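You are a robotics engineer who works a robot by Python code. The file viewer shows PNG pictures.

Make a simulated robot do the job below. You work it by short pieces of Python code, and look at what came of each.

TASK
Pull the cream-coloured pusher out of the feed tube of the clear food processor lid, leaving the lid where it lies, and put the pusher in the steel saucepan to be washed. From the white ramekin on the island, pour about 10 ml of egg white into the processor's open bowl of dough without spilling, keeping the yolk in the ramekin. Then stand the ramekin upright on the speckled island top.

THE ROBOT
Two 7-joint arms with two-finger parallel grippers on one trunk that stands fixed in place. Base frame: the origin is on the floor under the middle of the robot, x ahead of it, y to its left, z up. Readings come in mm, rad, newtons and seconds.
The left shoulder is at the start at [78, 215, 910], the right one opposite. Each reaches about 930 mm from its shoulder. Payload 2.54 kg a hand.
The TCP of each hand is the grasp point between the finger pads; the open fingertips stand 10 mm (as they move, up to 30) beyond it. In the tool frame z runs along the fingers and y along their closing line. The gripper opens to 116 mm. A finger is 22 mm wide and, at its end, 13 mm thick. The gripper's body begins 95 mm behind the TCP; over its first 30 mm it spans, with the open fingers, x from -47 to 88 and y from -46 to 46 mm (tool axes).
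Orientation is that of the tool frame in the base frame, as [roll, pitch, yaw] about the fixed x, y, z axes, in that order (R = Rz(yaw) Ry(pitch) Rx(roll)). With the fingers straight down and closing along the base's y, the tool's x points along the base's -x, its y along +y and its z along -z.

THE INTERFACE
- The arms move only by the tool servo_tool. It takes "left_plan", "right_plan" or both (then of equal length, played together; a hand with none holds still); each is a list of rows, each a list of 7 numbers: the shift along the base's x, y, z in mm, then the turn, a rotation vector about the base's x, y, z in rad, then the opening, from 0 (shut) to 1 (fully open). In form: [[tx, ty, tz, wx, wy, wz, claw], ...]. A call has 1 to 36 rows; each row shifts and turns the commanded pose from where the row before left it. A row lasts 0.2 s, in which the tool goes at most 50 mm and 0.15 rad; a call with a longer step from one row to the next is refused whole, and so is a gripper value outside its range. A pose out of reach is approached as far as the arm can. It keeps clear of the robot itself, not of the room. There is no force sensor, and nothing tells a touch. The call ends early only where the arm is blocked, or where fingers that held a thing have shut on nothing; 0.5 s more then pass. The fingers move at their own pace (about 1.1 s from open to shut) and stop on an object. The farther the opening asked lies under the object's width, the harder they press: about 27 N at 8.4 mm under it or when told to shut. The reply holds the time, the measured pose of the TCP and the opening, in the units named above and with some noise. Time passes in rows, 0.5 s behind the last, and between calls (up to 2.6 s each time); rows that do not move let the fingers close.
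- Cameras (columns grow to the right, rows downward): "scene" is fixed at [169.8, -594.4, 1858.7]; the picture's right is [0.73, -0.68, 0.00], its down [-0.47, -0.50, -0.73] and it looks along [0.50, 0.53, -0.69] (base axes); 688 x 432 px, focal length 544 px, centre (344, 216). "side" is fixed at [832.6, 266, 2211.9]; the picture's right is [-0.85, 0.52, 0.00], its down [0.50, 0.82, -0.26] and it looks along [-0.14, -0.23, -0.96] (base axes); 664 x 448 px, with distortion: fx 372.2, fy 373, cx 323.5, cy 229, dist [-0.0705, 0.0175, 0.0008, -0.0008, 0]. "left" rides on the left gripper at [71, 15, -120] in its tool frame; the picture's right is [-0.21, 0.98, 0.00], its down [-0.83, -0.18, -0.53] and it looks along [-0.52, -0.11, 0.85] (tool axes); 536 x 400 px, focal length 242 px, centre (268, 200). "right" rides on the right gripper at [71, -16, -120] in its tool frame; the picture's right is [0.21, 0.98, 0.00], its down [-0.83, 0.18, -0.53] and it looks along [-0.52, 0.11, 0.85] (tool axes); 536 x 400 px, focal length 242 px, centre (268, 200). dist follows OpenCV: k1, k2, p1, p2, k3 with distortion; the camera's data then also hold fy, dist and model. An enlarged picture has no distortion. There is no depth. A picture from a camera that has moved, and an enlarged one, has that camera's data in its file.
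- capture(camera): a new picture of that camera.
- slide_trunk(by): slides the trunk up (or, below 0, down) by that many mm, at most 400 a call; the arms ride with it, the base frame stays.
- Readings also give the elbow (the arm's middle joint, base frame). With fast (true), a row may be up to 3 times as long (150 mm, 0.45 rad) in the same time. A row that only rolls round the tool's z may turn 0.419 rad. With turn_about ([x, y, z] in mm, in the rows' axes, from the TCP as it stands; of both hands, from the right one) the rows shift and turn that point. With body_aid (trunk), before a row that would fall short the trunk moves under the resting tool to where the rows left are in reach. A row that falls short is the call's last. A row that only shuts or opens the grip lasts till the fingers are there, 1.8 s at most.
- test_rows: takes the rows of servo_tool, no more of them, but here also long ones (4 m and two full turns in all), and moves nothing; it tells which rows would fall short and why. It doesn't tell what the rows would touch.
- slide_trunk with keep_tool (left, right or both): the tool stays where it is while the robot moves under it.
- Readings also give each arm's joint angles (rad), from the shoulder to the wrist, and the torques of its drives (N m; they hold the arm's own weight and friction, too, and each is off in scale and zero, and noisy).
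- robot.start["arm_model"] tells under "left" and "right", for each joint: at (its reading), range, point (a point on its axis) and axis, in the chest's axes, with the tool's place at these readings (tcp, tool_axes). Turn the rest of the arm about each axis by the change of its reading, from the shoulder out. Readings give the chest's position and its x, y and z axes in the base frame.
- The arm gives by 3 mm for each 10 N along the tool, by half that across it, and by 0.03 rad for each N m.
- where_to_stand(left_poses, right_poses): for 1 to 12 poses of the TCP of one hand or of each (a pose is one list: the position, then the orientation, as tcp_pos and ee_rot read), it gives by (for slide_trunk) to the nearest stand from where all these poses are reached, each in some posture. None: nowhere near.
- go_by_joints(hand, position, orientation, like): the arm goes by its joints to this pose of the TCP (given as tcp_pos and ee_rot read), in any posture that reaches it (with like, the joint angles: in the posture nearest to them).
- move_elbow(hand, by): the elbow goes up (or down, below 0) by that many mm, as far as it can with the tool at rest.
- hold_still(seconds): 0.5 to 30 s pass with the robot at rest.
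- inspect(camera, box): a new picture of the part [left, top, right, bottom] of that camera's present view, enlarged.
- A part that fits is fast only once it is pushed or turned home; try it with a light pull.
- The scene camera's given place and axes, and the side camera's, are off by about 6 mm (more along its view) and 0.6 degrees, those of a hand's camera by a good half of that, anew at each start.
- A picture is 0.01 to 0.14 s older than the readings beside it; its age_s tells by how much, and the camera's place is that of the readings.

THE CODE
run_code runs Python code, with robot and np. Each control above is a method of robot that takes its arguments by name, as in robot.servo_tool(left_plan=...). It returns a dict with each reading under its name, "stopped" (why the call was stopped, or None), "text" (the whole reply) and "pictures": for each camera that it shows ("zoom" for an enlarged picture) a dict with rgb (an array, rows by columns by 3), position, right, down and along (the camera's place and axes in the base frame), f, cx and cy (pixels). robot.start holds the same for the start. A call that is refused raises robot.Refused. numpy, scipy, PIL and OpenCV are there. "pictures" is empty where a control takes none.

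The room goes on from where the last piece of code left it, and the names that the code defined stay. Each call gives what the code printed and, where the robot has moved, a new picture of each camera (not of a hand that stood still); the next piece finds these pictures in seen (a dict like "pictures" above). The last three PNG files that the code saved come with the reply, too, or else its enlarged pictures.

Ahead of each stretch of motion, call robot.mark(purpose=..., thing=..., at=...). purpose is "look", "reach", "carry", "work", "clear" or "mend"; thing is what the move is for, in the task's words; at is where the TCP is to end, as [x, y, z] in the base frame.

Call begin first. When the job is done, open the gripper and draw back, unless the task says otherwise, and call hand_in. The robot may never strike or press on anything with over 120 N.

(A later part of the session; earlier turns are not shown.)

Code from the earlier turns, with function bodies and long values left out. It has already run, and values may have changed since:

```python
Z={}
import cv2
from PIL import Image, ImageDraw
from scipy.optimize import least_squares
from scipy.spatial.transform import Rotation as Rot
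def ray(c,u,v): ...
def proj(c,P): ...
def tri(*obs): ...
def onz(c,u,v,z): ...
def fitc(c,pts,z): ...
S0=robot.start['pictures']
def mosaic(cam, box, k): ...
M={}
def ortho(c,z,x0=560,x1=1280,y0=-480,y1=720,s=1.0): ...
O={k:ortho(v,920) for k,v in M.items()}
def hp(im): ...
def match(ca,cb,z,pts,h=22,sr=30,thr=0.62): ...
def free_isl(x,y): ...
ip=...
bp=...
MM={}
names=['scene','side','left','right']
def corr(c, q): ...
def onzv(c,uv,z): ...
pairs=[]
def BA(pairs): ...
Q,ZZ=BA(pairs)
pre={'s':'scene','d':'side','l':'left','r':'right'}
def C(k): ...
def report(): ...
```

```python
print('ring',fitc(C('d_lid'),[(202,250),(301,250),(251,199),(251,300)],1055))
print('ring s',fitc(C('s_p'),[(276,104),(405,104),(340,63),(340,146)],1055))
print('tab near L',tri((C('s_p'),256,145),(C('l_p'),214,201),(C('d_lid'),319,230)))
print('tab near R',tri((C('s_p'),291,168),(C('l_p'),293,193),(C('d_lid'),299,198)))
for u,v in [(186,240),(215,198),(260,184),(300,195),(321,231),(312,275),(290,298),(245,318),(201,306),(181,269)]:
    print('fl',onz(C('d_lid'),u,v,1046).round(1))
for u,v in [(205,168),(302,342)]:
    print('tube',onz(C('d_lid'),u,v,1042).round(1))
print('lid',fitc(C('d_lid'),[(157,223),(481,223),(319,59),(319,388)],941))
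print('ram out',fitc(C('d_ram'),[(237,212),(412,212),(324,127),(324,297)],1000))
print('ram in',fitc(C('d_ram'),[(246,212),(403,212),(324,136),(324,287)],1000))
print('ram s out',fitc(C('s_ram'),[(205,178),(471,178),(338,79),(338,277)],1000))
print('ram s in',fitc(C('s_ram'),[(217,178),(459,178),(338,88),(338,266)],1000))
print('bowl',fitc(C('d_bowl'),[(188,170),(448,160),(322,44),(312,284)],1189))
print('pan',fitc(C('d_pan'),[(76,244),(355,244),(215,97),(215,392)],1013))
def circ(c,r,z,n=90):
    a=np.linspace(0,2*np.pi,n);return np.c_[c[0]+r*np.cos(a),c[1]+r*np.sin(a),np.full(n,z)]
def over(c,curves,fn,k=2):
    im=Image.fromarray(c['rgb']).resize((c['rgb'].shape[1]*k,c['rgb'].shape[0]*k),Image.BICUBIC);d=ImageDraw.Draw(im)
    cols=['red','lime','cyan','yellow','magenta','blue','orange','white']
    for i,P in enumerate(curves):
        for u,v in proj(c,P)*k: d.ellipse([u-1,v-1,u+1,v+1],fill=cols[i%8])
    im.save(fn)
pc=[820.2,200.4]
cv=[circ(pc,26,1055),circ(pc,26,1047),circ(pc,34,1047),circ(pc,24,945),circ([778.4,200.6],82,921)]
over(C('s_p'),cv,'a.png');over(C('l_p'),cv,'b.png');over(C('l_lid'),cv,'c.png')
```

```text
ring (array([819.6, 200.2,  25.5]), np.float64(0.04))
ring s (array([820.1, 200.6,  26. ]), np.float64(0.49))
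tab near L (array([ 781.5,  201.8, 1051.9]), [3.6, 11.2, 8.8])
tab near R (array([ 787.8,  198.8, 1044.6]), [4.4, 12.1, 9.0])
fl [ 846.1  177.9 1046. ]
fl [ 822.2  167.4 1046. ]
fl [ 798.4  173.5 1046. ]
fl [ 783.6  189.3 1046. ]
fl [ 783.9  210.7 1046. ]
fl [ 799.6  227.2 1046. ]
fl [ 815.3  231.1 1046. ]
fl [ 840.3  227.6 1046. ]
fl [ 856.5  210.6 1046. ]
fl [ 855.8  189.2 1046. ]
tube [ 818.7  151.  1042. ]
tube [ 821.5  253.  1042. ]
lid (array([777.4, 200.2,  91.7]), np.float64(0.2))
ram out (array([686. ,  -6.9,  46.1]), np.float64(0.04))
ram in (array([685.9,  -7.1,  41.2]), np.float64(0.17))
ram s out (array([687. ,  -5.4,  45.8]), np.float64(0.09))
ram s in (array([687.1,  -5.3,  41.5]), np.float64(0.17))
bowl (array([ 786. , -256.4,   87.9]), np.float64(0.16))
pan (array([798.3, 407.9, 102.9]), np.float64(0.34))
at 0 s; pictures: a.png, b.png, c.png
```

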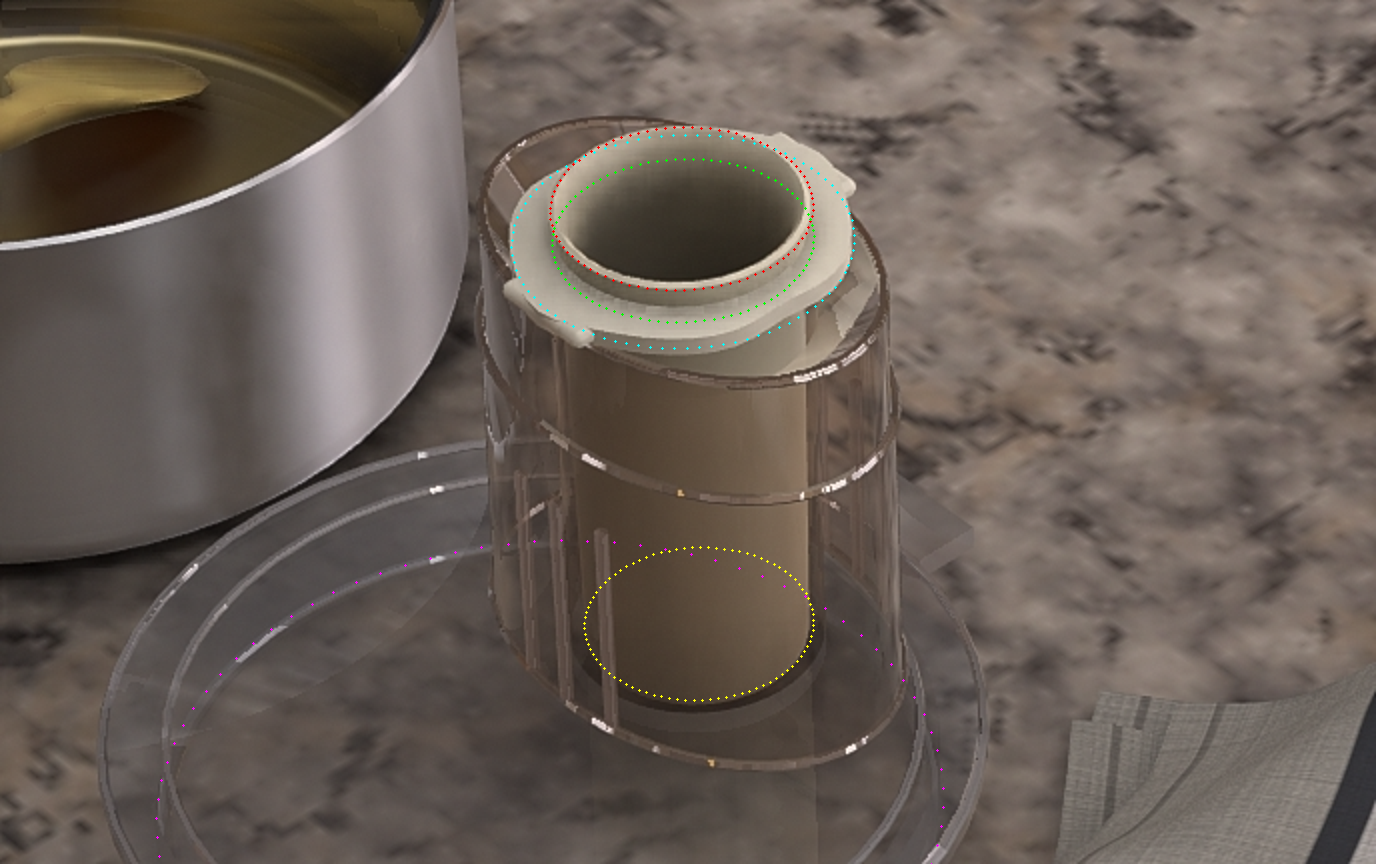

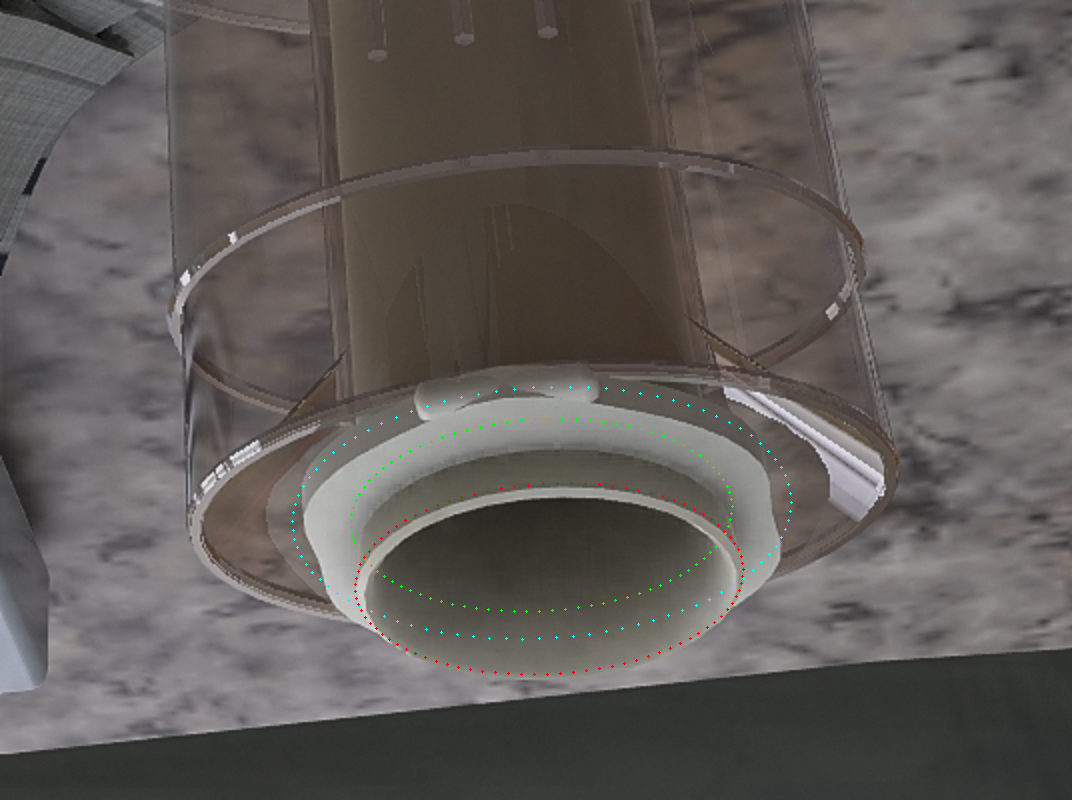

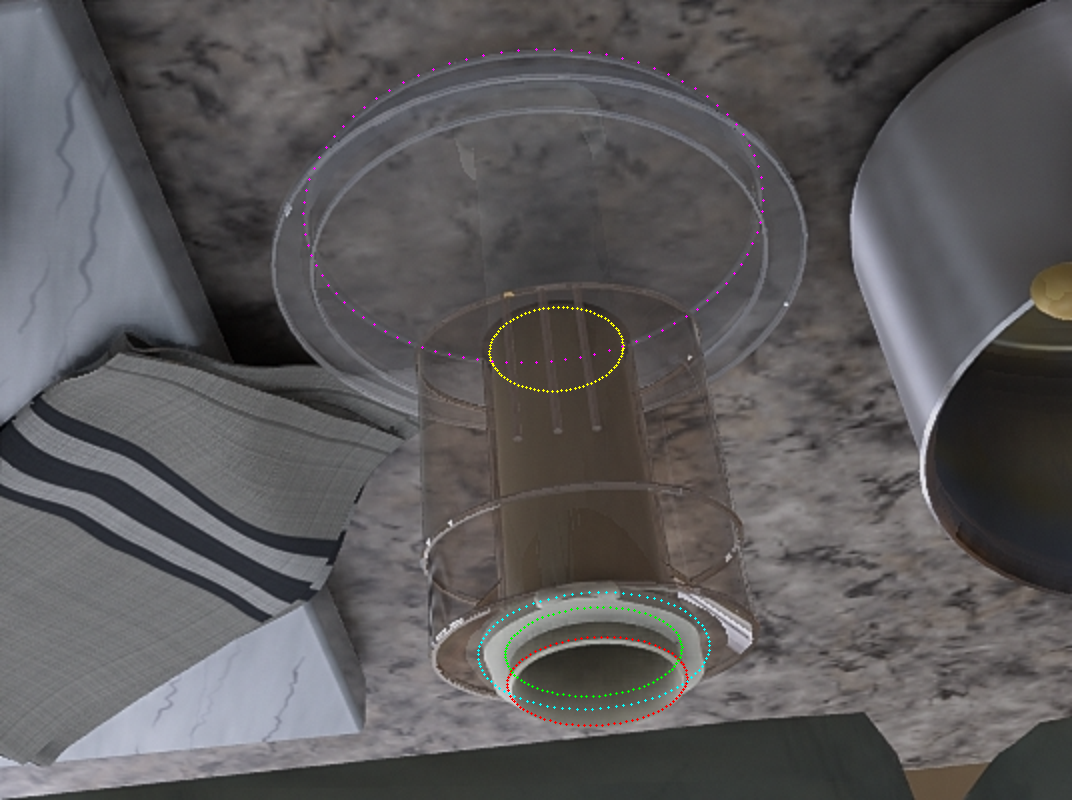

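```python
def Rtool(az,al):
    # fingers point to azimuth az, al below the horizontal, camera on top (degrees)
    a=np.radians(al)
    z=np.array([np.cos(a),0,-np.sin(a)]);x=np.array([np.sin(a),0,np.cos(a)])
    return Rot.from_euler('z',az,degrees=True)*Rot.from_matrix(np.c_[x,np.cross(z,x),z])
def pose(p,R): return [float(v) for v in p]+[float(v) for v in R.as_euler('xyz')]
K={'push55':pose([812,200,1060],Rtool(0,55)),'push55up':pose([812,200,1185],Rtool(0,55)),
'push45':pose([810,200,1058],Rtool(0,45)),'push45up':pose([810,200,1185],Rtool(0,45)),
'pan45':pose([815,365,1037],Rtool(10,45)),'pan45up':pose([815,365,1185],Rtool(10,45)),
'ram':pose([686,-6,985],Rtool(-20,70)),
'over':pose([765,-240,1250],Rtool(-33,70)),'over30':pose([765,-240,1255],Rtool(-33,40)),'over45':pose([775,-245,1255],Rtool(-33,25)),'pour':pose([780,-250,1250],Rtool(-33,5)),
'overs':pose([745,-205,1240],Rtool(-32,30)),
'place':pose([690,600,955],Rtool(25,70))}
for k,v in K.items(): print(k,robot.where_to_stand(left_poses=[v])['text'])
print('handle end',tri((C('d_pan'),614,87),(corr(S0['scene'],Q['scene']),112,153)))
print('handle root',tri((C('d_pan'),343,183),(C('s_pan'),230,240)))
cs=corr(M['side'],Q['side'])
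Image.fromarray(ortho(cs,921,x0=480,x1=1280,y0=-480,y1=920)).save('o1.png')
rc=[686.4,-6.1]
cv=[circ(rc,46,1000),circ(rc,46,993),circ(rc,43,951),circ(rc,38,964)]
over(C('s_ram'),cv,'a.png');over(C('r_p'),cv,'b.png')
```

```text
push55 by: 100.0
push55up by: None
push45 by: 100.0
push45up by: None
pan45 by: 100.0
pan45up by: None
ram by: 100.0
over by: None
over30 by: None
over45 by: None
pour by: None
overs by: None
place by: None
handle end (array([ 480.4,  472.2, 1102. ]), [28.0, 28.0])
handle root (array([693.9, 425. , 998.5]), [0.9, 0.9])
at 0 s; pictures: scene, side, o1.png, a.png, b.png
```

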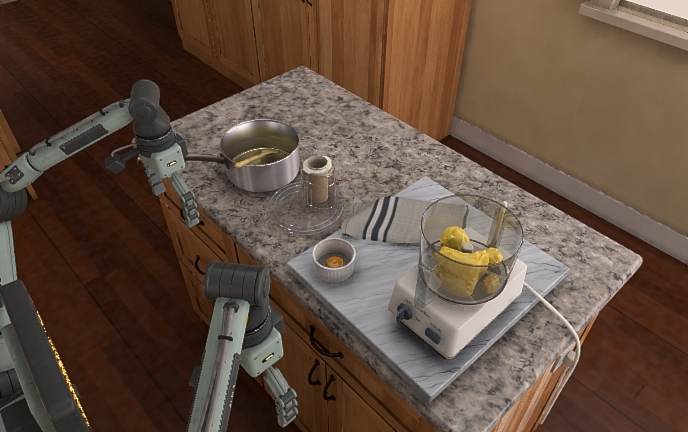

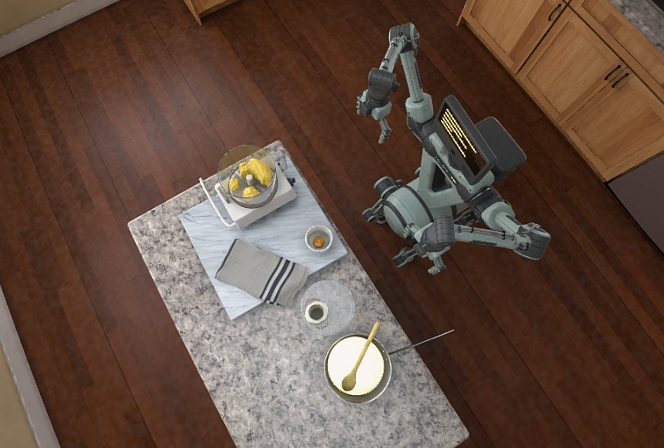

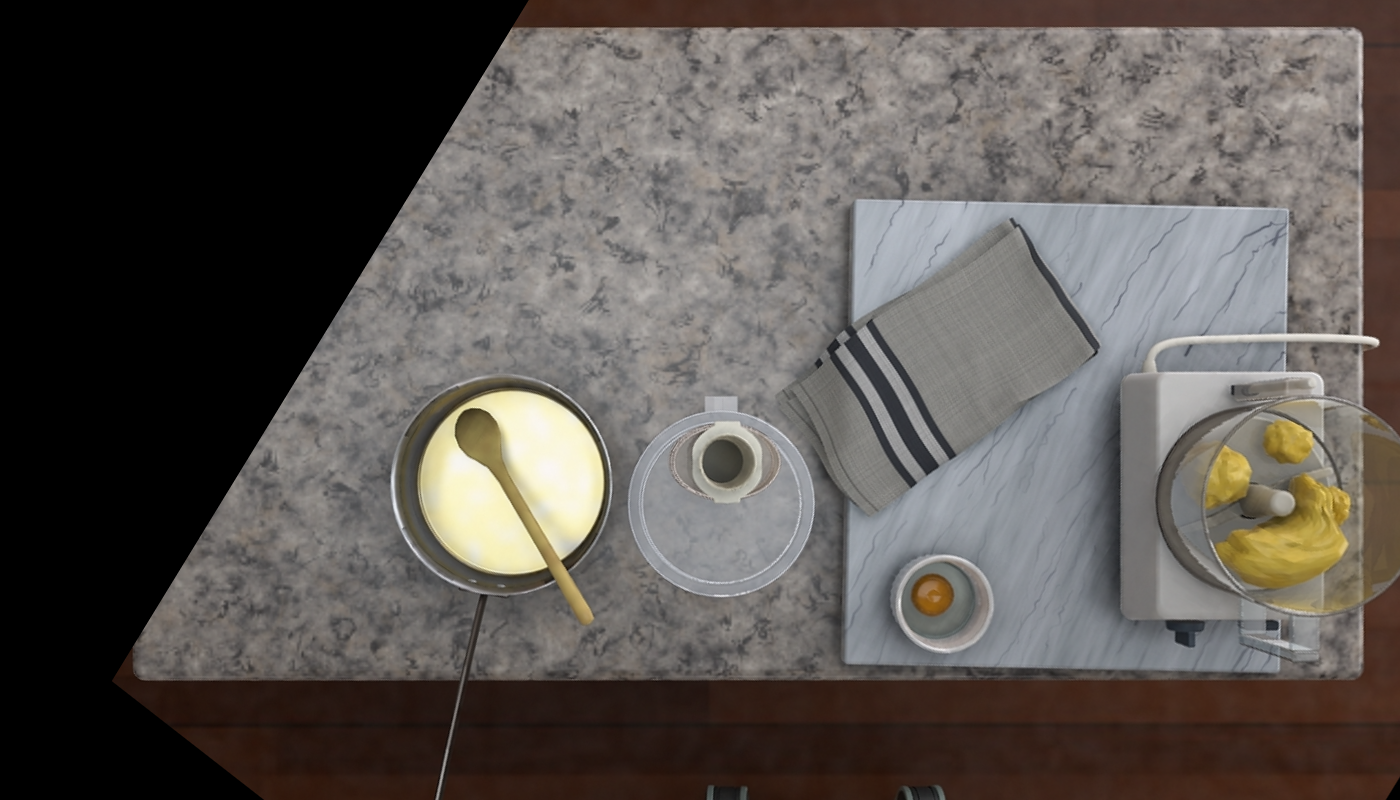

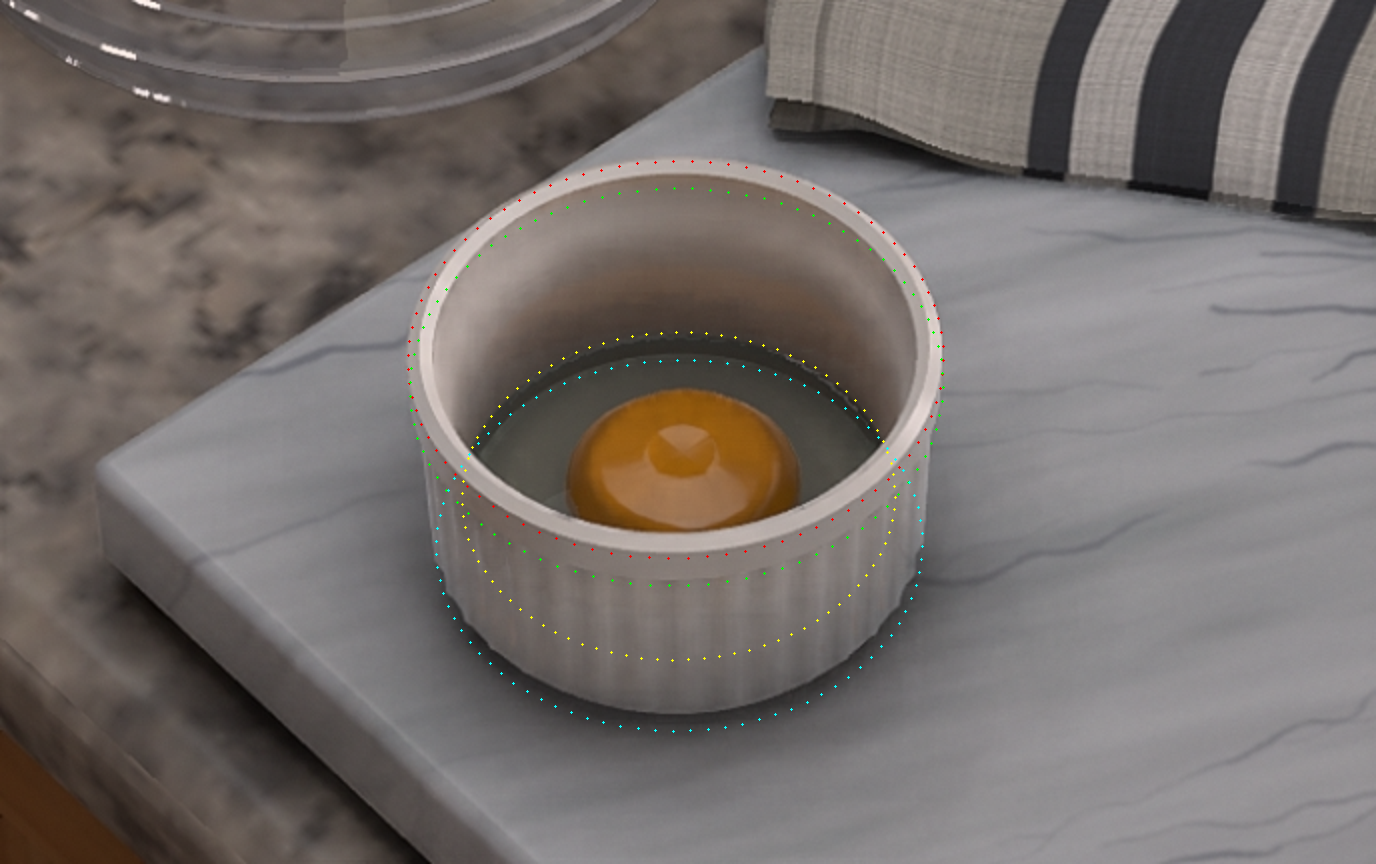

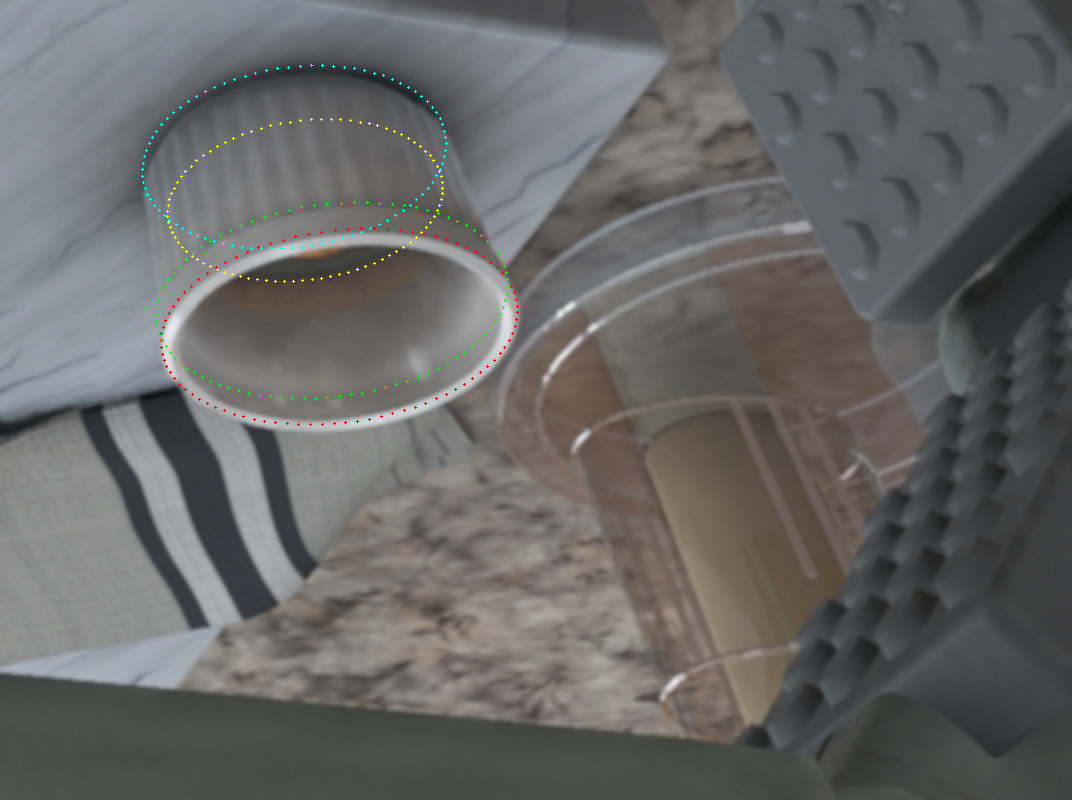

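```python
AM=robot.start['arm_model']
def fk(h,q,chest):
    m=AM[h];R=np.eye(3);t=np.zeros(3);pts=[];ax=[]
    for i in range(7):
        p=np.array(m['point'][i]);a=np.array(m['axis'][i]);a=a/np.linalg.norm(a)
        pts.append(R@p+t+chest);ax.append(R@a)
        Ri=Rot.from_rotvec(a*(q[i]-m['at'][i])).as_matrix()
        t=R@(p-Ri@p)+t;R=R@Ri
    return R@np.array(m['tcp'])+t+chest,R@np.array(m['tool_axes']).T,np.array(pts),np.array(ax)
st=robot.start
R0=Rot.from_euler('xyz',st['left_ee_rot']);p0=np.array(st['left_tcp_pos'])
rows=[[250,0,0,0,-np.pi/2*0.8,0,1]]+[[10,0,0,0,0,0,1]]*30
r=robot.test_rows(left_plan=rows);print(r['text'])
for n in range(14,24):
    w=p0+[250+10*n,0,0]-235*np.array([np.cos(np.pi/10),0,-np.sin(np.pi/10)]);print(n+1,np.linalg.norm(w-[78.8,215,911]).round())
```

```text
left hand would fall short: row 23, 24, 25, 26, 27, 28, 29, 30, 31 (row 23: the arm is stretched; short by 7.0 mm and 0.0 rad; no clear posture reaches the last pose from here; with body_aid the robot looks for a place from which the rows are in reach)
15 625.0
16 634.0
17 643.0
18 652.0
19 661.0
20 670.0
21 679.0
22 688.0
23 697.0
24 706.0
at 0 s; pictures: scene, side
```

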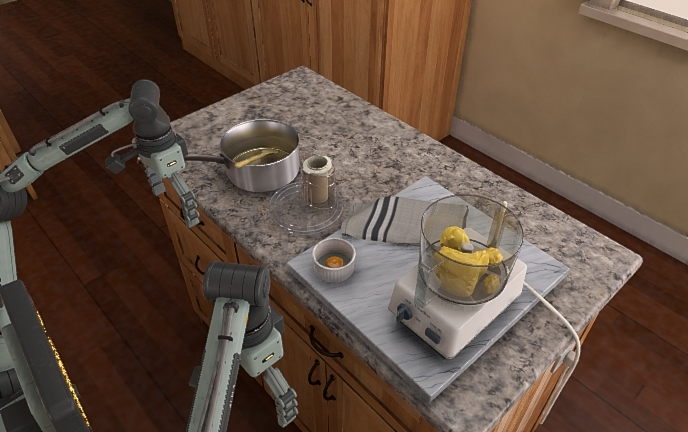

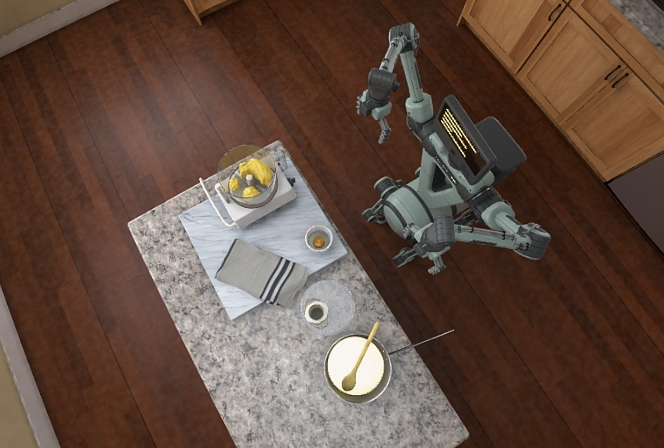

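```python
Z['l_f1']=robot.inspect(camera='left',box=[340,135,536,300])['pictures']['zoom']
Z['l_f2']=robot.inspect(camera='left',box=[10,180,206,345])['pictures']['zoom']
Z['s_h']=robot.inspect(camera='scene',box=[90,100,240,235])['pictures']['zoom']
```

```text
at 0 s; pictures: 059_zoom.png, 060_zoom.png, 061_zoom.png
```

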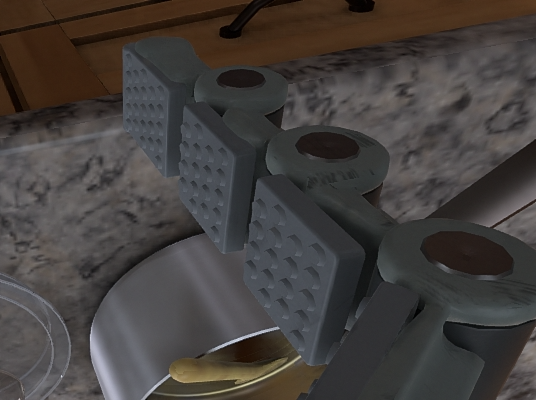

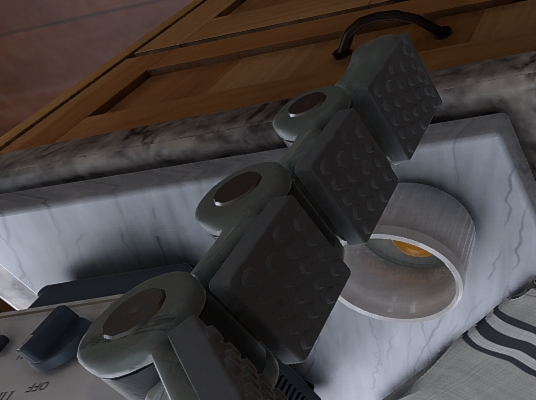

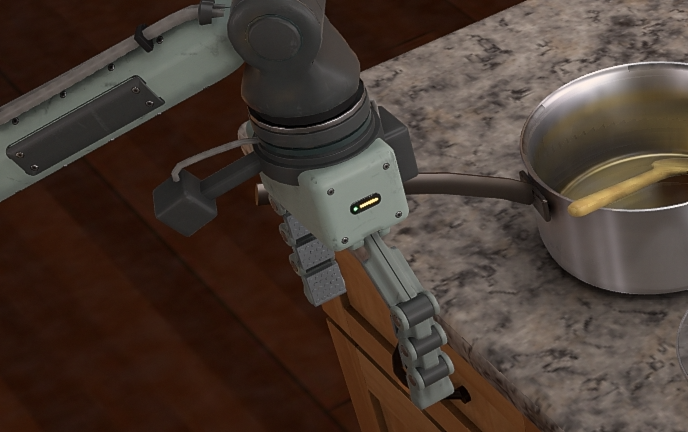

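```python
def totool(c,p,R):
    d=dict(c);Ri=R.inv()
    d['position']=Ri.apply(c['position']-p)
    for k in('right','down','along'): d[k]=Ri.apply(c[k])
    return d
def onax(c,u,v,i,val):
    o,d=ray(c,u,v);return (o+d*(val-o[i])/d[i]).round(1)
c1=totool(C('l_f1'),p0,R0);c2=totool(C('l_f2'),p0,R0)
print(c1['position'])
for uv in [(122,47),(123,128),(166,88),(163,176),(183,105),(180,193),(232,157),(222,253),(258,180),(243,280),(333,255),(310,366)]: print(uv,onax(c1,*uv,1,58))
for uv in [(408,35),(442,101),(371,84),(410,160),(352,110),(398,181),(366,242),(293,197),(350,272),(305,363)]: print(uv,onax(c2,*uv,1,-58))
for uv in [(240,78),(286,84),(327,145),(390,160),(467,252)]: print('kn',uv,onax(c1,*uv,0,13))
def path_rows(P,Rs,g):
    rows=[]
    g=np.broadcast_to(g,(len(P),))
    for i in range(1,len(P)):
        rows.append([float(v) for v in np.r_[P[i]-P[i-1],(Rs[i]*Rs[i-1].inv()).as_rotvec(),g[i]]])
    return rows
def ease(n,a=0.3):
    t=(np.arange(n)+0.5)/n
    v=np.minimum(1,np.minimum(t,1-t)/a);v=np.sin(v*np.pi/2)
    return np.r_[0,np.cumsum(v)/v.sum()]
for sg in (1,-1):
    s=ease(27,0.2)
    Rs=[Rot.from_euler('y',-45*t,degrees=True)*R0*Rot.from_euler('z',sg*np.pi*t) for t in s]
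    P=[p0+t*(np.array([775,200,1105-135])-p0) for t in s]
    rows=path_rows(P,Rs,0.62);print(np.linalg.norm(np.array(rows)[:,3:6],axis=1).max())
    print(sg,robot.test_rows(left_plan=rows)['text'])
def track(h,q,chest,P,Rs):
    q=np.array(q,float);out=[];lo,hi=np.array(AM[h]['range']).T
    for p,R in zip(P,Rs):
        q0=np.clip(q,lo+1e-4,hi-1e-4)
        def f(x):
            a,B,_,_=fk(h,x,chest)
            return np.r_[a-p,300*(R*Rot.from_matrix(B).inv()).as_rotvec(),1.0*(x-q0)]
        s=least_squares(f,q0,bounds=(lo,hi));q=s.x
        out.append(np.r_[q,np.linalg.norm(s.fun[:6]),fk(h,q,chest)[2][3]])
    return np.array(out)
np.set_printoptions(suppress=True,linewidth=160)
for sg in (1,-1):
    Rs=[Rot.from_euler('y',-45*t,degrees=True)*R0*Rot.from_euler('z',sg*np.pi*t) for t in s]
    print(sg,track('left',st['left_joint angles'],np.array(st['chest position']),P,Rs)[::9].round(2))
```

```text
[  72.96229161   16.29342559 -120.83798114]
(122, 47) [12.5 58.   4.9]
(123, 128) [-8.9 58.   4.5]
(166, 88) [ 14.   58.  -19.6]
(163, 176) [ -6.6  58.  -19.8]
(183, 105) [ 14.3  58.  -27.1]
(180, 193) [ -5.  58. -28.]
(232, 157) [ 14.3  58.  -44.7]
(222, 253) [ -5.4  58.  -44.9]
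(258, 180) [ 15.1  58.  -52. ]
(243, 280) [ -5.   58.  -51.8]
(333, 255) [ 15.6  58.  -68.4]
(310, 366) [ -4.   58.  -69.1]
(408, 35) [ 12.7 -58.    3.7]
(442, 101) [ -8.3 -58.    3.6]
(371, 84) [ 13.6 -58.  -18.2]
(410, 160) [ -7.3 -58.  -20. ]
(352, 110) [ 13.8 -58.  -27.5]
(398, 181) [ -6.9 -58.  -27.1]
(366, 242) [ -6.4 -58.  -44. ]
(293, 197) [ 13.8 -58.  -50.8]
(350, 272) [ -6.2 -58.  -51. ]
(305, 363) [ -6.3 -58.  -68. ]
kn (240, 78) [ 13.   71.7 -19.4]
kn (286, 84) [ 13.   77.1 -24.5]
kn (327, 145) [ 13.   72.3 -44.1]
kn (390, 160) [ 13.   77.3 -50. ]
kn (467, 252) [ 13.   73.1 -68.7]
0.14023881721217843
1 every row is in reach
0.14013381852903511
-1 left hand would fall short: row 21, 22, 23, 24, 25, 26 (row 21: joint 3, 7 at its end (1 is at the shoulder); short by 8.0 mm and 0.087 rad; another posture of the arm reaches the last pose; with body_aid the robot looks for a place from which the rows are in reach)
1 [[   2.78    0.48   -2.23    1.19    2.49   -2.01    0.55    0.    204.12  362.93 1203.13]
 [   2.6     0.55   -2.07    1.25    2.2    -1.75   -0.37    0.    245.4   382.81 1169.84]
 [   2.39    0.59   -1.99    1.31    1.86   -1.38   -1.53    0.    291.15  393.12 1125.67]
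 [   2.23    0.56   -2.01    1.28    1.61   -1.05   -2.4     0.    326.67  385.14 1091.31]]
-1 [[   2.78    0.48   -2.23    1.19    2.49   -2.01    0.55    0.    204.12  362.93 1203.13]
 [   2.78    0.41   -2.46    1.25    2.48   -1.59    1.4     0.    207.33  343.97 1210.63]
 [   2.67    0.37   -2.57    1.31    2.36   -1.09    2.65    0.    243.91  331.28 1197.61]
 [   2.32    0.35   -2.57    0.86    2.65   -0.91    3.    101.25  333.53  324.01 1125.82]]
at 0 s; pictures: scene, side
```

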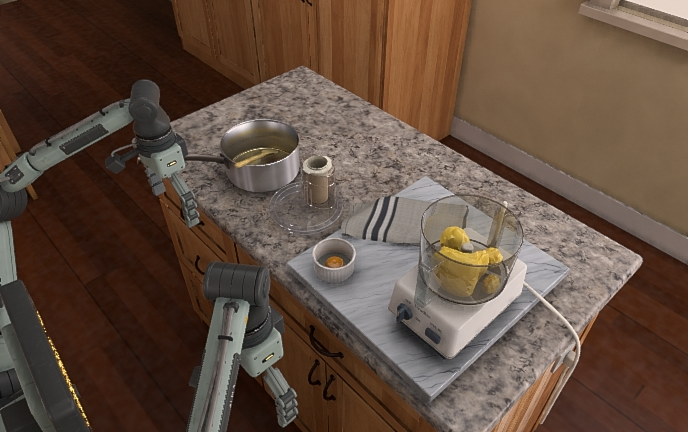

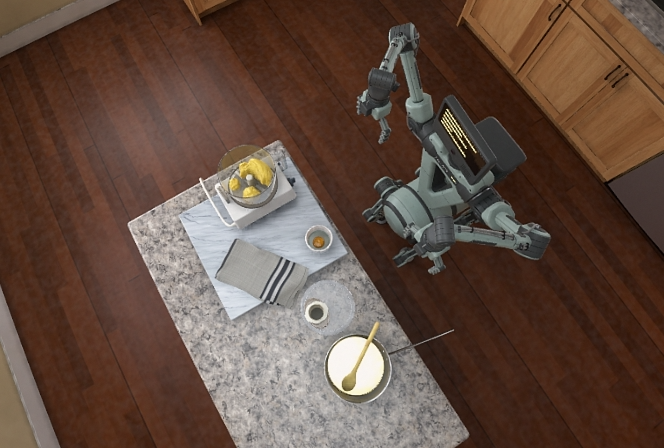

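```python
from scipy.spatial.transform import Slerp
def tilt(paz,th):
    a=np.radians(paz);return Rot.from_rotvec(np.radians(th)*np.array([-np.sin(a),np.cos(a),0]))
def seq(az,al,paz,lip):
    keys=[(p0+[0,0,140],R0)]
    for t in (1/3,2/3,1): keys.append((p0+[0,0,140]+t*(np.array([775,200,1105])-p0-[0,0,140]),Rot.from_euler('y',-45*t,degrees=True)*R0*Rot.from_euler('z',np.pi*t)))
    keys+=[([808,200,1062],Rtool(0,45)),([808,200,1180],Rtool(0,45)),([815,365,1170],Rtool(8,45)),([815,365,1040],Rtool(8,45)),([760,330,1140],Rtool(5,45)),
    ([640,80,1120],Rtool(-15,35)),([686,-6,975],Rtool(-20,al)),([680,-60,1240],Rtool(-22,al))]
    u=np.array([np.cos(np.radians(paz)),np.sin(np.radians(paz)),0])
    for th in (30,55,78,30):
        T=tilt(paz,th);keys.append((np.array(lip)-T.apply(46*u+[0,0,25]),T*Rtool(az,al)))
    keys+=[([680,-60,1240],Rtool(-22,al)),([680,300,1180],Rtool(-5,al)),([700,610,1120],Rtool(5,al)),([700,610,945],Rtool(5,al))]
    return [np.array(k[0],float) for k in keys],[k[1] for k in keys]
def dense(P,Rs,n=5):
    PP=[P[0]];RR=[Rs[0]]
    for i in range(1,len(P)):
        w=(Rs[i]*Rs[i-1].inv()).as_rotvec()
        for t in np.arange(1,n+1)/n: PP.append(P[i-1]+t*(P[i]-P[i-1]));RR.append(Rot.from_rotvec(w*t)*Rs[i-1])
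    return PP,RR
ch=np.array(st['chest position'])+[0,0,140]
for az,al,paz in [(-25,25,-100),(-10,25,-85),(-45,25,30),(-35,25,40)]:
    P,Rs=seq(az,al,paz,[750,-245,1232])
    print(az,al,paz,robot.test_rows(left_plan=path_rows(P,Rs,0.7))['text'])
    T=track('left',st['left_joint angles'],ch,*dense(P,Rs))[::5]
    d=[np.linalg.norm(p-235*R.apply([0,0,1])-ch-[30,215,0]) for p,R in zip(P,Rs)]
    print(np.c_[T,d][3:].round(2))
```

```text
-25 25 -100 left hand would fall short: row 13, 14, 15, 18, 19 (row 13: joint 2, 7 at its end (1 is at the shoulder); short by 18.0 mm and 0.332 rad; another posture of the arm reaches the last pose; with body_aid the robot looks for a place from which the rows are in reach)
[[   2.23    0.56   -2.02    1.3     1.61   -1.04   -2.39    0.    326.31  385.74 1231.23  574.52]
 [   2.13    0.52   -2.04    1.21    1.58   -0.96   -2.41    0.    348.59  372.27 1210.3   590.41]
 [   2.21    0.4    -1.94    0.92    1.73   -1.15   -2.63    0.    346.76  334.9  1242.66  635.84]
 [   2.19    0.56   -1.97    0.8     1.72   -1.15   -2.79    0.    332.87  386.14 1221.46  651.28]
 [   2.09    0.71   -2.07    1.12    1.58   -0.93   -2.56    0.    322.71  430.83 1180.63  605.76]
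 [   2.29    0.74   -2.02    1.24    1.63   -1.12   -2.57    0.    288.3   438.37 1221.59  584.03]
 [   2.37    0.69   -1.95    1.9     1.37   -0.97   -2.05    0.    280.46  422.77 1248.64  435.37]
 [   1.97    0.52   -1.98    1.9     0.61   -0.87   -1.56    0.    369.61  373.7  1165.59  433.77]
 [   2.31    0.35   -1.73    1.5     1.38   -0.95   -2.15    0.    329.21  316.86 1274.25  533.04]
 [   2.19   -0.32   -1.77    0.55    1.48   -1.08   -2.9     0.01  346.54   84.95 1236.37  675.02]
 [   2.33   -0.4    -2.09    0.64    1.57   -1.09   -3.     33.9   315.72   63.11 1260.21  703.78]
 [   2.41   -0.4    -2.2     0.86    1.39   -1.09   -3.     74.92  298.1    63.21 1278.68  723.96]
 [   2.22   -0.33   -1.88    0.55    1.6    -1.04   -2.89    0.    340.41   82.66 1243.37  675.02]
 [   2.4     0.33   -1.87    1.5     1.46   -0.85   -2.13    0.    309.93  310.29 1296.82  533.04]
 [   2.49    1.06   -2.07    1.79    1.34   -0.88   -2.36    0.    199.92  510.97 1194.52  462.79]
 [   2.39    1.31   -2.13    1.32    1.57   -0.71   -3.     12.72  160.37  548.34 1122.24  580.84]
 [   2.18    1.38   -2.32    1.39    1.58   -0.31   -3.      0.22  151.53  556.14 1085.13  555.99]]
-10 25 -85 left hand would fall short: row 12, 13, 14, 15, 18, 19 (row 12: the arm would meet the robot's body; short by 17.0 mm and 0.07 rad; another posture of the arm reaches the last pose; with body_aid the robot looks for a place from which the rows are in reach)
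[[   2.23    0.56   -2.02    1.3     1.61   -1.04   -2.39    0.    326.31  385.74 1231.23  574.52]
 [   2.13    0.52   -2.04    1.21    1.58   -0.96   -2.41    0.    348.59  372.27 1210.3   590.41]
 [   2.21    0.4    -1.94    0.92    1.73   -1.15   -2.63    0.    346.76  334.9  1242.66  635.84]
 [   2.19    0.56   -1.97    0.8     1.72   -1.15   -2.79    0.    332.87  386.14 1221.46  651.28]
 [   2.09    0.71   -2.07    1.12    1.58   -0.93   -2.56    0.    322.71  430.83 1180.63  605.76]
 [   2.29    0.74   -2.02    1.24    1.63   -1.12   -2.57    0.    288.3   438.37 1221.59  584.03]
 [   2.37    0.69   -1.95    1.9     1.37   -0.97   -2.05    0.    280.46  422.77 1248.64  435.37]
 [   1.97    0.52   -1.98    1.9     0.61   -0.87   -1.56    0.    369.61  373.7  1165.59  433.77]
 [   2.31    0.35   -1.73    1.5     1.38   -0.95   -2.15    0.    329.21  316.86 1274.25  533.04]
 [   2.14   -0.4    -1.57    0.52    1.11   -1.32   -2.69   14.87  343.95   59.7  1219.93  695.47]
 [   2.15   -0.4    -1.57    0.58    0.97   -1.44   -3.     52.18  342.27   59.7  1222.55  736.58]
 [   2.31   -0.4    -1.99    0.79    1.2    -1.39   -3.     97.1   317.04   61.27 1257.34  767.43]
 [   2.14   -0.4    -1.57    0.52    1.11   -1.32   -2.69   14.87  344.02   59.7  1219.82  695.47]
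 [   2.04    0.35   -1.36    1.5     1.14   -1.19   -2.24    0.    376.69  314.98 1206.47  533.04]
 [   1.94    1.1    -1.37    1.79    1.18   -1.13   -2.46    0.    242.59  517.35 1118.89  462.79]
 [   2.38    1.31   -2.12    1.32    1.57   -0.71   -3.     12.72  160.56  548.43 1121.61  580.84]
 [   2.18    1.38   -2.32    1.39    1.58   -0.31   -3.      0.22  151.53  556.14 1085.13  555.99]]
-45 25 30 left hand would fall short: row 13, 14, 15, 18, 19 (row 13: the arm is stretched; short by 13.0 mm and 0.227 rad; another posture of the arm reaches the last pose; with body_aid the robot looks for a place from which the rows are in reach)
[[   2.23    0.56   -2.02    1.3     1.61   -1.04   -2.39    0.    326.31  385.74 1231.23  574.52]
 [   2.13    0.52   -2.04    1.21    1.58   -0.96   -2.41    0.    348.59  372.27 1210.3   590.41]
 [   2.21    0.4    -1.94    0.92    1.73   -1.15   -2.63    0.    346.76  334.9  1242.66  635.84]
 [   2.19    0.56   -1.97    0.8     1.72   -1.15   -2.79    0.    332.87  386.14 1221.46  651.28]
 [   2.09    0.71   -2.07    1.12    1.58   -0.93   -2.56    0.    322.71  430.83 1180.63  605.76]
 [   2.29    0.74   -2.02    1.24    1.63   -1.12   -2.57    0.    288.3   438.37 1221.59  584.03]
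 [   2.37    0.69   -1.95    1.9     1.37   -0.97   -2.05    0.    280.46  422.77 1248.64  435.37]
 [   1.97    0.52   -1.98    1.9     0.61   -0.87   -1.56    0.    369.61  373.7  1165.59  433.77]
 [   2.31    0.35   -1.73    1.5     1.38   -0.95   -2.15    0.    329.21  316.86 1274.25  533.04]
 [   2.01   -0.22   -1.32    0.53    1.92   -0.97   -2.81    0.01  382.01  120.72 1199.72  676.02]
 [   2.04   -0.36   -1.15    0.12    2.12   -1.14   -2.81   11.94  362.27   74.91 1202.57  705.88]
 [   1.99   -0.32   -1.02    0.12    2.2    -1.16   -2.59   28.87  374.14   89.6  1192.42  727.01]
 [   2.01   -0.22   -1.31    0.53    1.91   -0.97   -2.8     0.01  382.27  120.48 1199.04  676.02]
 [   2.26    0.36   -1.67    1.5     1.34   -0.99   -2.16    0.    337.74  318.57 1263.47  533.04]
 [   2.28    1.1    -1.79    1.79    1.27   -0.98   -2.4     0.    216.78  517.12 1162.99  462.79]
 [   2.38    1.31   -2.13    1.32    1.57   -0.71   -3.     12.72  160.45  548.37 1121.99  580.84]
 [   2.18    1.38   -2.32    1.39    1.58   -0.31   -3.      0.22  151.53  556.14 1085.13  555.99]]
-35 25 40 left hand would fall short: row 14, 15, 18, 19 (row 14: the arm is stretched; short by 21.0 mm and 0.384 rad; another posture of the arm reaches the last pose; with body_aid the robot looks for a place from which the rows are in reach)
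[[   2.23    0.56   -2.02    1.3     1.61   -1.04   -2.39    0.    326.31  385.74 1231.23  574.52]
 [   2.13    0.52   -2.04    1.21    1.58   -0.96   -2.41    0.    348.59  372.27 1210.3   590.41]
 [   2.21    0.4    -1.94    0.92    1.73   -1.15   -2.63    0.    346.76  334.9  1242.66  635.84]
 [   2.19    0.56   -1.97    0.8     1.72   -1.15   -2.79    0.    332.87  386.14 1221.46  651.28]
 [   2.09    0.71   -2.07    1.12    1.58   -0.93   -2.56    0.    322.71  430.83 1180.63  605.76]
 [   2.29    0.74   -2.02    1.24    1.63   -1.12   -2.57    0.    288.3   438.37 1221.59  584.03]
 [   2.37    0.69   -1.95    1.9     1.37   -0.97   -2.05    0.    280.46  422.77 1248.64  435.37]
 [   1.97    0.52   -1.98    1.9     0.61   -0.87   -1.56    0.    369.61  373.7  1165.59  433.77]
 [   2.31    0.35   -1.73    1.5     1.38   -0.95   -2.15    0.    329.21  316.86 1274.25  533.04]
 [   2.06   -0.23   -1.42    0.6     1.79   -0.9    -2.51    0.01  375.09  116.2  1210.37  670.73]
 [   2.05   -0.36   -1.21    0.19    2.01   -1.04   -2.58    0.02  360.31   73.52 1204.92  690.64]
 [   2.01   -0.34   -1.1     0.12    2.16   -1.05   -2.45    9.79  367.2    79.91 1197.72  703.07]
 [   2.06   -0.23   -1.45    0.6     1.81   -0.9    -2.51    0.    374.22  116.44 1212.13  670.73]
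 [   2.31    0.35   -1.74    1.5     1.38   -0.94   -2.15    0.    328.95  316.79 1274.58  533.04]
 [   2.35    1.09   -1.88    1.79    1.29   -0.95   -2.38    0.    211.48  515.77 1172.63  462.79]
 [   2.39    1.31   -2.13    1.32    1.57   -0.71   -3.     12.72  160.42  548.36 1122.07  580.84]
 [   2.18    1.38   -2.32    1.39    1.58   -0.31   -3.      0.22  151.53  556.14 1085.13  555.99]]
at 0 s; pictures: scene, side
```

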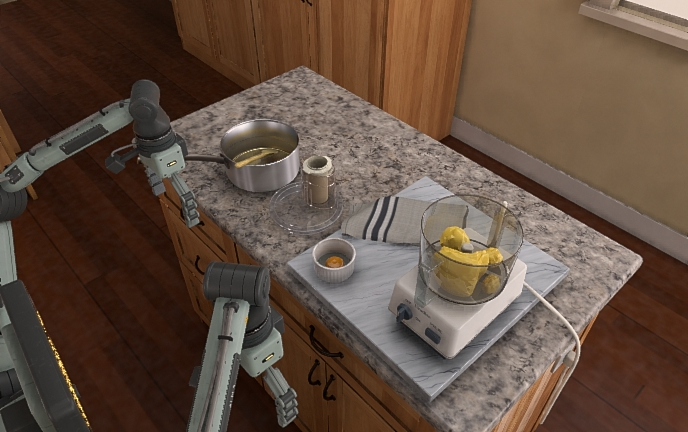

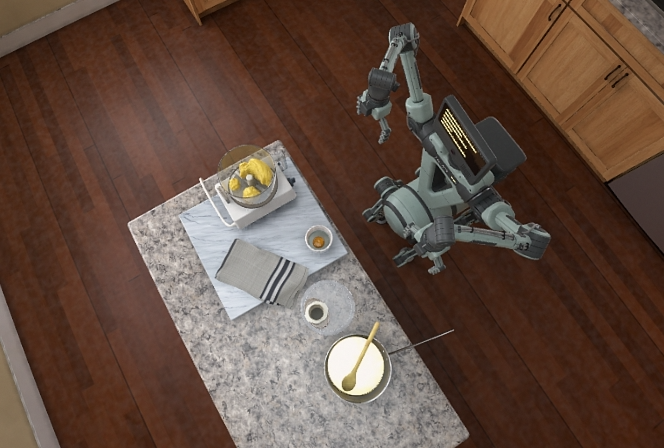

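```python
def seq(az,al,paz,lip,pl=(690,590),plaz=10):
    keys=[(p0+[0,0,140],R0)]
    for t in (1/3,2/3,1): keys.append((p0+[0,0,140]+t*(np.array([775,200,1105])-p0-[0,0,140]),Rot.from_euler('y',-45*t,degrees=True)*R0*Rot.from_euler('z',np.pi*t)))
    keys+=[([808,200,1180],Rtool(0,45)),([815,365,1170],Rtool(8,45)),([815,365,1040],Rtool(8,45)),([760,330,1140],Rtool(5,45)),
    ([640,80,1120],Rtool(-10,35)),([686,-6,975],Rtool(az,al)),([680,-60,1240],Rtool(az,al))]
    u=np.array([np.cos(np.radians(paz)),np.sin(np.radians(paz)),0])
    for th in (30,55,78,30):
        T=tilt(paz,th);R=T*Rtool(az,al);keys.append((np.array(lip)+[0,0,(78-th)*0.5]-T.apply(46*u+[0,0,25])-R.apply([0,0,10]),R))
    keys+=[([680,-60,1240],Rtool(az,al)),([680,300,1180],Rtool(0,al)),([*pl,1120],Rtool(plaz,al)),([*pl,948],Rtool(plaz,al))]
    return [np.array(k[0],float) for k in keys],[k[1] for k in keys]
for az,al,paz,plaz in [(-12,25,63,15),(-15,22,55,25),(-10,30,65,20)]:
    P,Rs=seq(az,al,paz,[755,-232,1224],plaz=plaz)
    print(az,al,paz,robot.test_rows(left_plan=path_rows(P,Rs,0.7))['text'])
    T=track('left',st['left_joint angles'],ch,*dense(P,Rs))[::5]
    d=[np.linalg.norm(p-235*R.apply([0,0,1])-ch-[30,215,0]) for p,R in zip(P,Rs)]
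    print(np.c_[T,d][8:].round(2))
```

```text
-12 25 63 left hand would fall short: row 11, 14 (row 11: the arm would meet the robot's body; short by 4.0 mm and 0.017 rad; another posture of the arm reaches the last pose; with body_aid the robot looks for a place from which the rows are in reach)
[[   2.39    0.64   -1.96    1.89    1.34   -1.03   -1.93    0.    283.2   410.11 1258.48  435.76]
 [   2.03    0.43   -2.03    1.89    0.64   -1.01   -1.41    0.    375.54  343.14 1186.74  436.84]
 [   2.34    0.27   -1.76    1.47    1.3    -1.09   -1.97    0.    327.51  288.38 1286.98  539.07]
 [   2.17   -0.4    -1.57    0.43    1.57   -0.99   -2.06    2.09  338.35   59.7  1228.43  685.18]
 [   2.11   -0.27   -1.46    0.55    1.66   -0.88   -1.82    0.    362.94  103.52 1223.6   674.78]
 [   2.02   -0.12   -1.4     0.72    1.7    -0.73   -1.56    0.    388.06  152.82 1204.07  659.4 ]
 [   2.17   -0.4    -1.57    0.43    1.57   -0.99   -2.06    2.09  338.3    59.7  1228.49  685.18]
 [   2.36    0.26   -1.78    1.47    1.32   -1.07   -1.96    0.    323.52  287.2  1291.48  539.07]
 [   2.4     1.05   -1.95    1.81    1.22   -1.     -2.24    0.    213.74  508.33 1187.44  458.3 ]
 [   2.34    1.32   -2.04    1.45    1.25   -0.82   -2.65    0.    159.93  549.61 1116.56  543.22]
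 [   2.08    1.42   -2.16    1.57    0.87   -0.51   -2.26    0.    145.69  558.14 1075.72  516.54]]
-15 22 55 every row is in reach
[[   2.39    0.64   -1.96    1.89    1.34   -1.03   -1.93    0.    283.2   410.11 1258.48  435.76]
 [   1.99    0.47   -2.02    1.92    0.52   -0.98   -1.4     0.    375.37  356.92 1172.65  429.66]
 [   2.33    0.31   -1.76    1.53    1.24   -1.02   -1.95    0.    327.18  302.43 1282.5   526.41]
 [   2.16   -0.35   -1.54    0.51    1.54   -0.99   -2.07    0.01  345.23   75.68 1231.46  677.55]
 [   2.1    -0.28   -1.39    0.49    1.68   -0.95   -1.94    0.    361.69   98.1  1222.06  679.1 ]
 [   2.02   -0.19   -1.28    0.56    1.79   -0.88   -1.78    0.    383.77  131.64 1202.62  674.27]
 [   2.16   -0.35   -1.54    0.51    1.54   -0.99   -2.07    0.    345.2    75.66 1231.48  677.55]
 [   2.32    0.31   -1.75    1.53    1.23   -1.03   -1.95    0.    328.95  302.93 1280.39  526.41]
 [   2.36    1.07   -1.92    1.85    1.14   -0.98   -2.2     0.    212.99  513.47 1176.59  448.59]
 [   2.29    1.3    -2.02    1.53    0.95   -0.9    -2.3     0.    167.78  547.3  1118.08  525.26]
 [   2.02    1.38   -2.14    1.63    0.53   -0.69   -1.85    0.    159.4   555.01 1078.02  501.49]]
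-10 30 65 left hand would fall short: row 11, 12, 14 (row 11: the arm would meet the robot's body; short by 25.0 mm and 0.052 rad; another posture of the arm reaches the last pose; with body_aid the robot looks for a place from which the rows are in reach)
[[   2.39    0.64   -1.96    1.89    1.34   -1.03   -1.93    0.    283.2   410.11 1258.48  435.76]
 [   2.07    0.39   -2.04    1.84    0.81   -1.     -1.47    0.    373.04  331.7  1201.68  449.01]
 [   2.35    0.22   -1.75    1.38    1.42   -1.15   -2.04    0.    327.51  272.81 1291.28  558.47]
 [   2.18   -0.4    -1.57    0.4     1.65   -1.03   -2.11   13.68  337.28   59.7  1229.97  700.82]
 [   2.14   -0.34   -1.53    0.37    1.88   -0.92   -1.99    0.    351.83   80.4  1225.05  685.5 ]
 [   2.05   -0.13   -1.47    0.66    1.93   -0.71   -1.7     0.    384.    148.92 1210.46  665.84]
 [   2.18   -0.4    -1.57    0.4     1.65   -1.03   -2.11   13.68  337.26   59.7  1230.01  700.82]
 [   2.36    0.22   -1.78    1.38    1.43   -1.14   -2.04    0.    324.18  271.87 1294.9   558.47]
 [   2.4     1.01   -1.93    1.74    1.34   -1.06   -2.33    0.    221.24  500.95 1195.25  475.51]
 [   2.33    1.26   -2.03    1.41    1.24   -0.95   -2.57    0.    175.8   542.02 1131.61  551.76]
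 [   2.1     1.36   -2.15    1.56    0.92   -0.66   -2.24    0.    160.46  554.06 1085.7   519.52]]
at 0 s; pictures: scene, side
```

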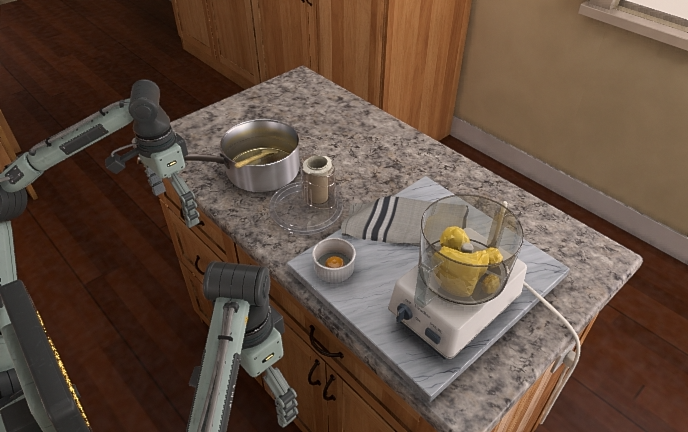

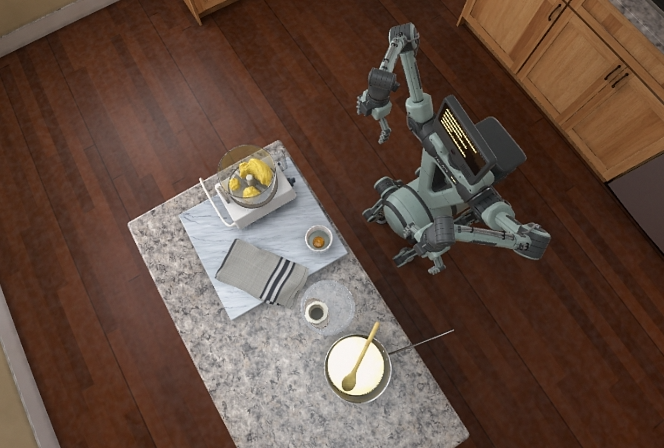

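```python
def show(r):
    global last
    last=r
    print({k:r.get(k) for k in ['stopped','time_s','left_tcp_pos','left_ee_rot','left_gripper_width','left_joint angles','left_joint torques','left_elbow','chest position']})
def cur(r=None):
    r=r or last
    return np.array(r['left_tcp_pos'],float),Rot.from_euler('xyz',r['left_ee_rot'])
robot.mark(purpose='reach',thing='cream-coloured pusher',at=[809,200,1069])
r=robot.slide_trunk(by=140,keep_tool='both');show(r)
p,R=cur()
s=ease(26,0.2)
goal=np.array([786,200.4,1097]);Rg=Rtool(0,45)
e=(Rg*(Rot.from_euler('y',-45,degrees=True)*R*Rot.from_euler('z',np.pi)).inv()).as_rotvec()
Rs=[Rot.from_rotvec(e*t)*Rot.from_euler('y',-45*t,degrees=True)*R*Rot.from_euler('z',np.pi*t) for t in s]
P=[p+t*(goal-p)+[0,0,(p[2]-goal[2])*(t-t**4)] for t in s]
rows=path_rows(P,Rs,1-0.38*np.clip(s*1.5,0,1))
t=robot.test_rows(left_plan=rows)['text'];print(t,e)
if 'every row' in t and r['stopped'] is None:
    r=robot.servo_tool(left_plan=rows);show(r);cmdP,cmdR=goal.copy(),Rg
```

```text
{'stopped': None, 'time_s': 2.5, 'left_tcp_pos': [467.1, 214.9, 1125.0], 'left_ee_rot': [-3.14, -0.002, 3.141], 'left_gripper_width': 116.0, 'left_joint angles': [2.745, 0.667, -2.295, 1.648, 2.407, -1.688, 0.693], 'left_joint torques': [7.49, -2.36, 5.09, -6.72, 0.42, -0.15, 0.05], 'left_elbow': [199.9, 422.6, 1304.8], 'chest position': [47.9, -1.4, 1046.9]}
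every row is in reach [ 0.00070781 -0.00200047  0.0015437 ]
{'stopped': None, 'time_s': 8.0, 'left_tcp_pos': [784.1, 201.2, 1096.8], 'left_ee_rot': [3.138, -0.783, 0.008], 'left_gripper_width': 71.1, 'left_joint angles': [2.155, 0.559, -1.937, 1.255, 1.548, -1.073, -2.403], 'left_joint torques': [12.75, -0.53, 6.98, -3.94, -0.81, 1.37, 0.14], 'left_elbow': [339.4, 383.9, 1215.3], 'chest position': [48.1, 0.3, 1050.3]}
at 8 s; pictures: scene, left, side
```

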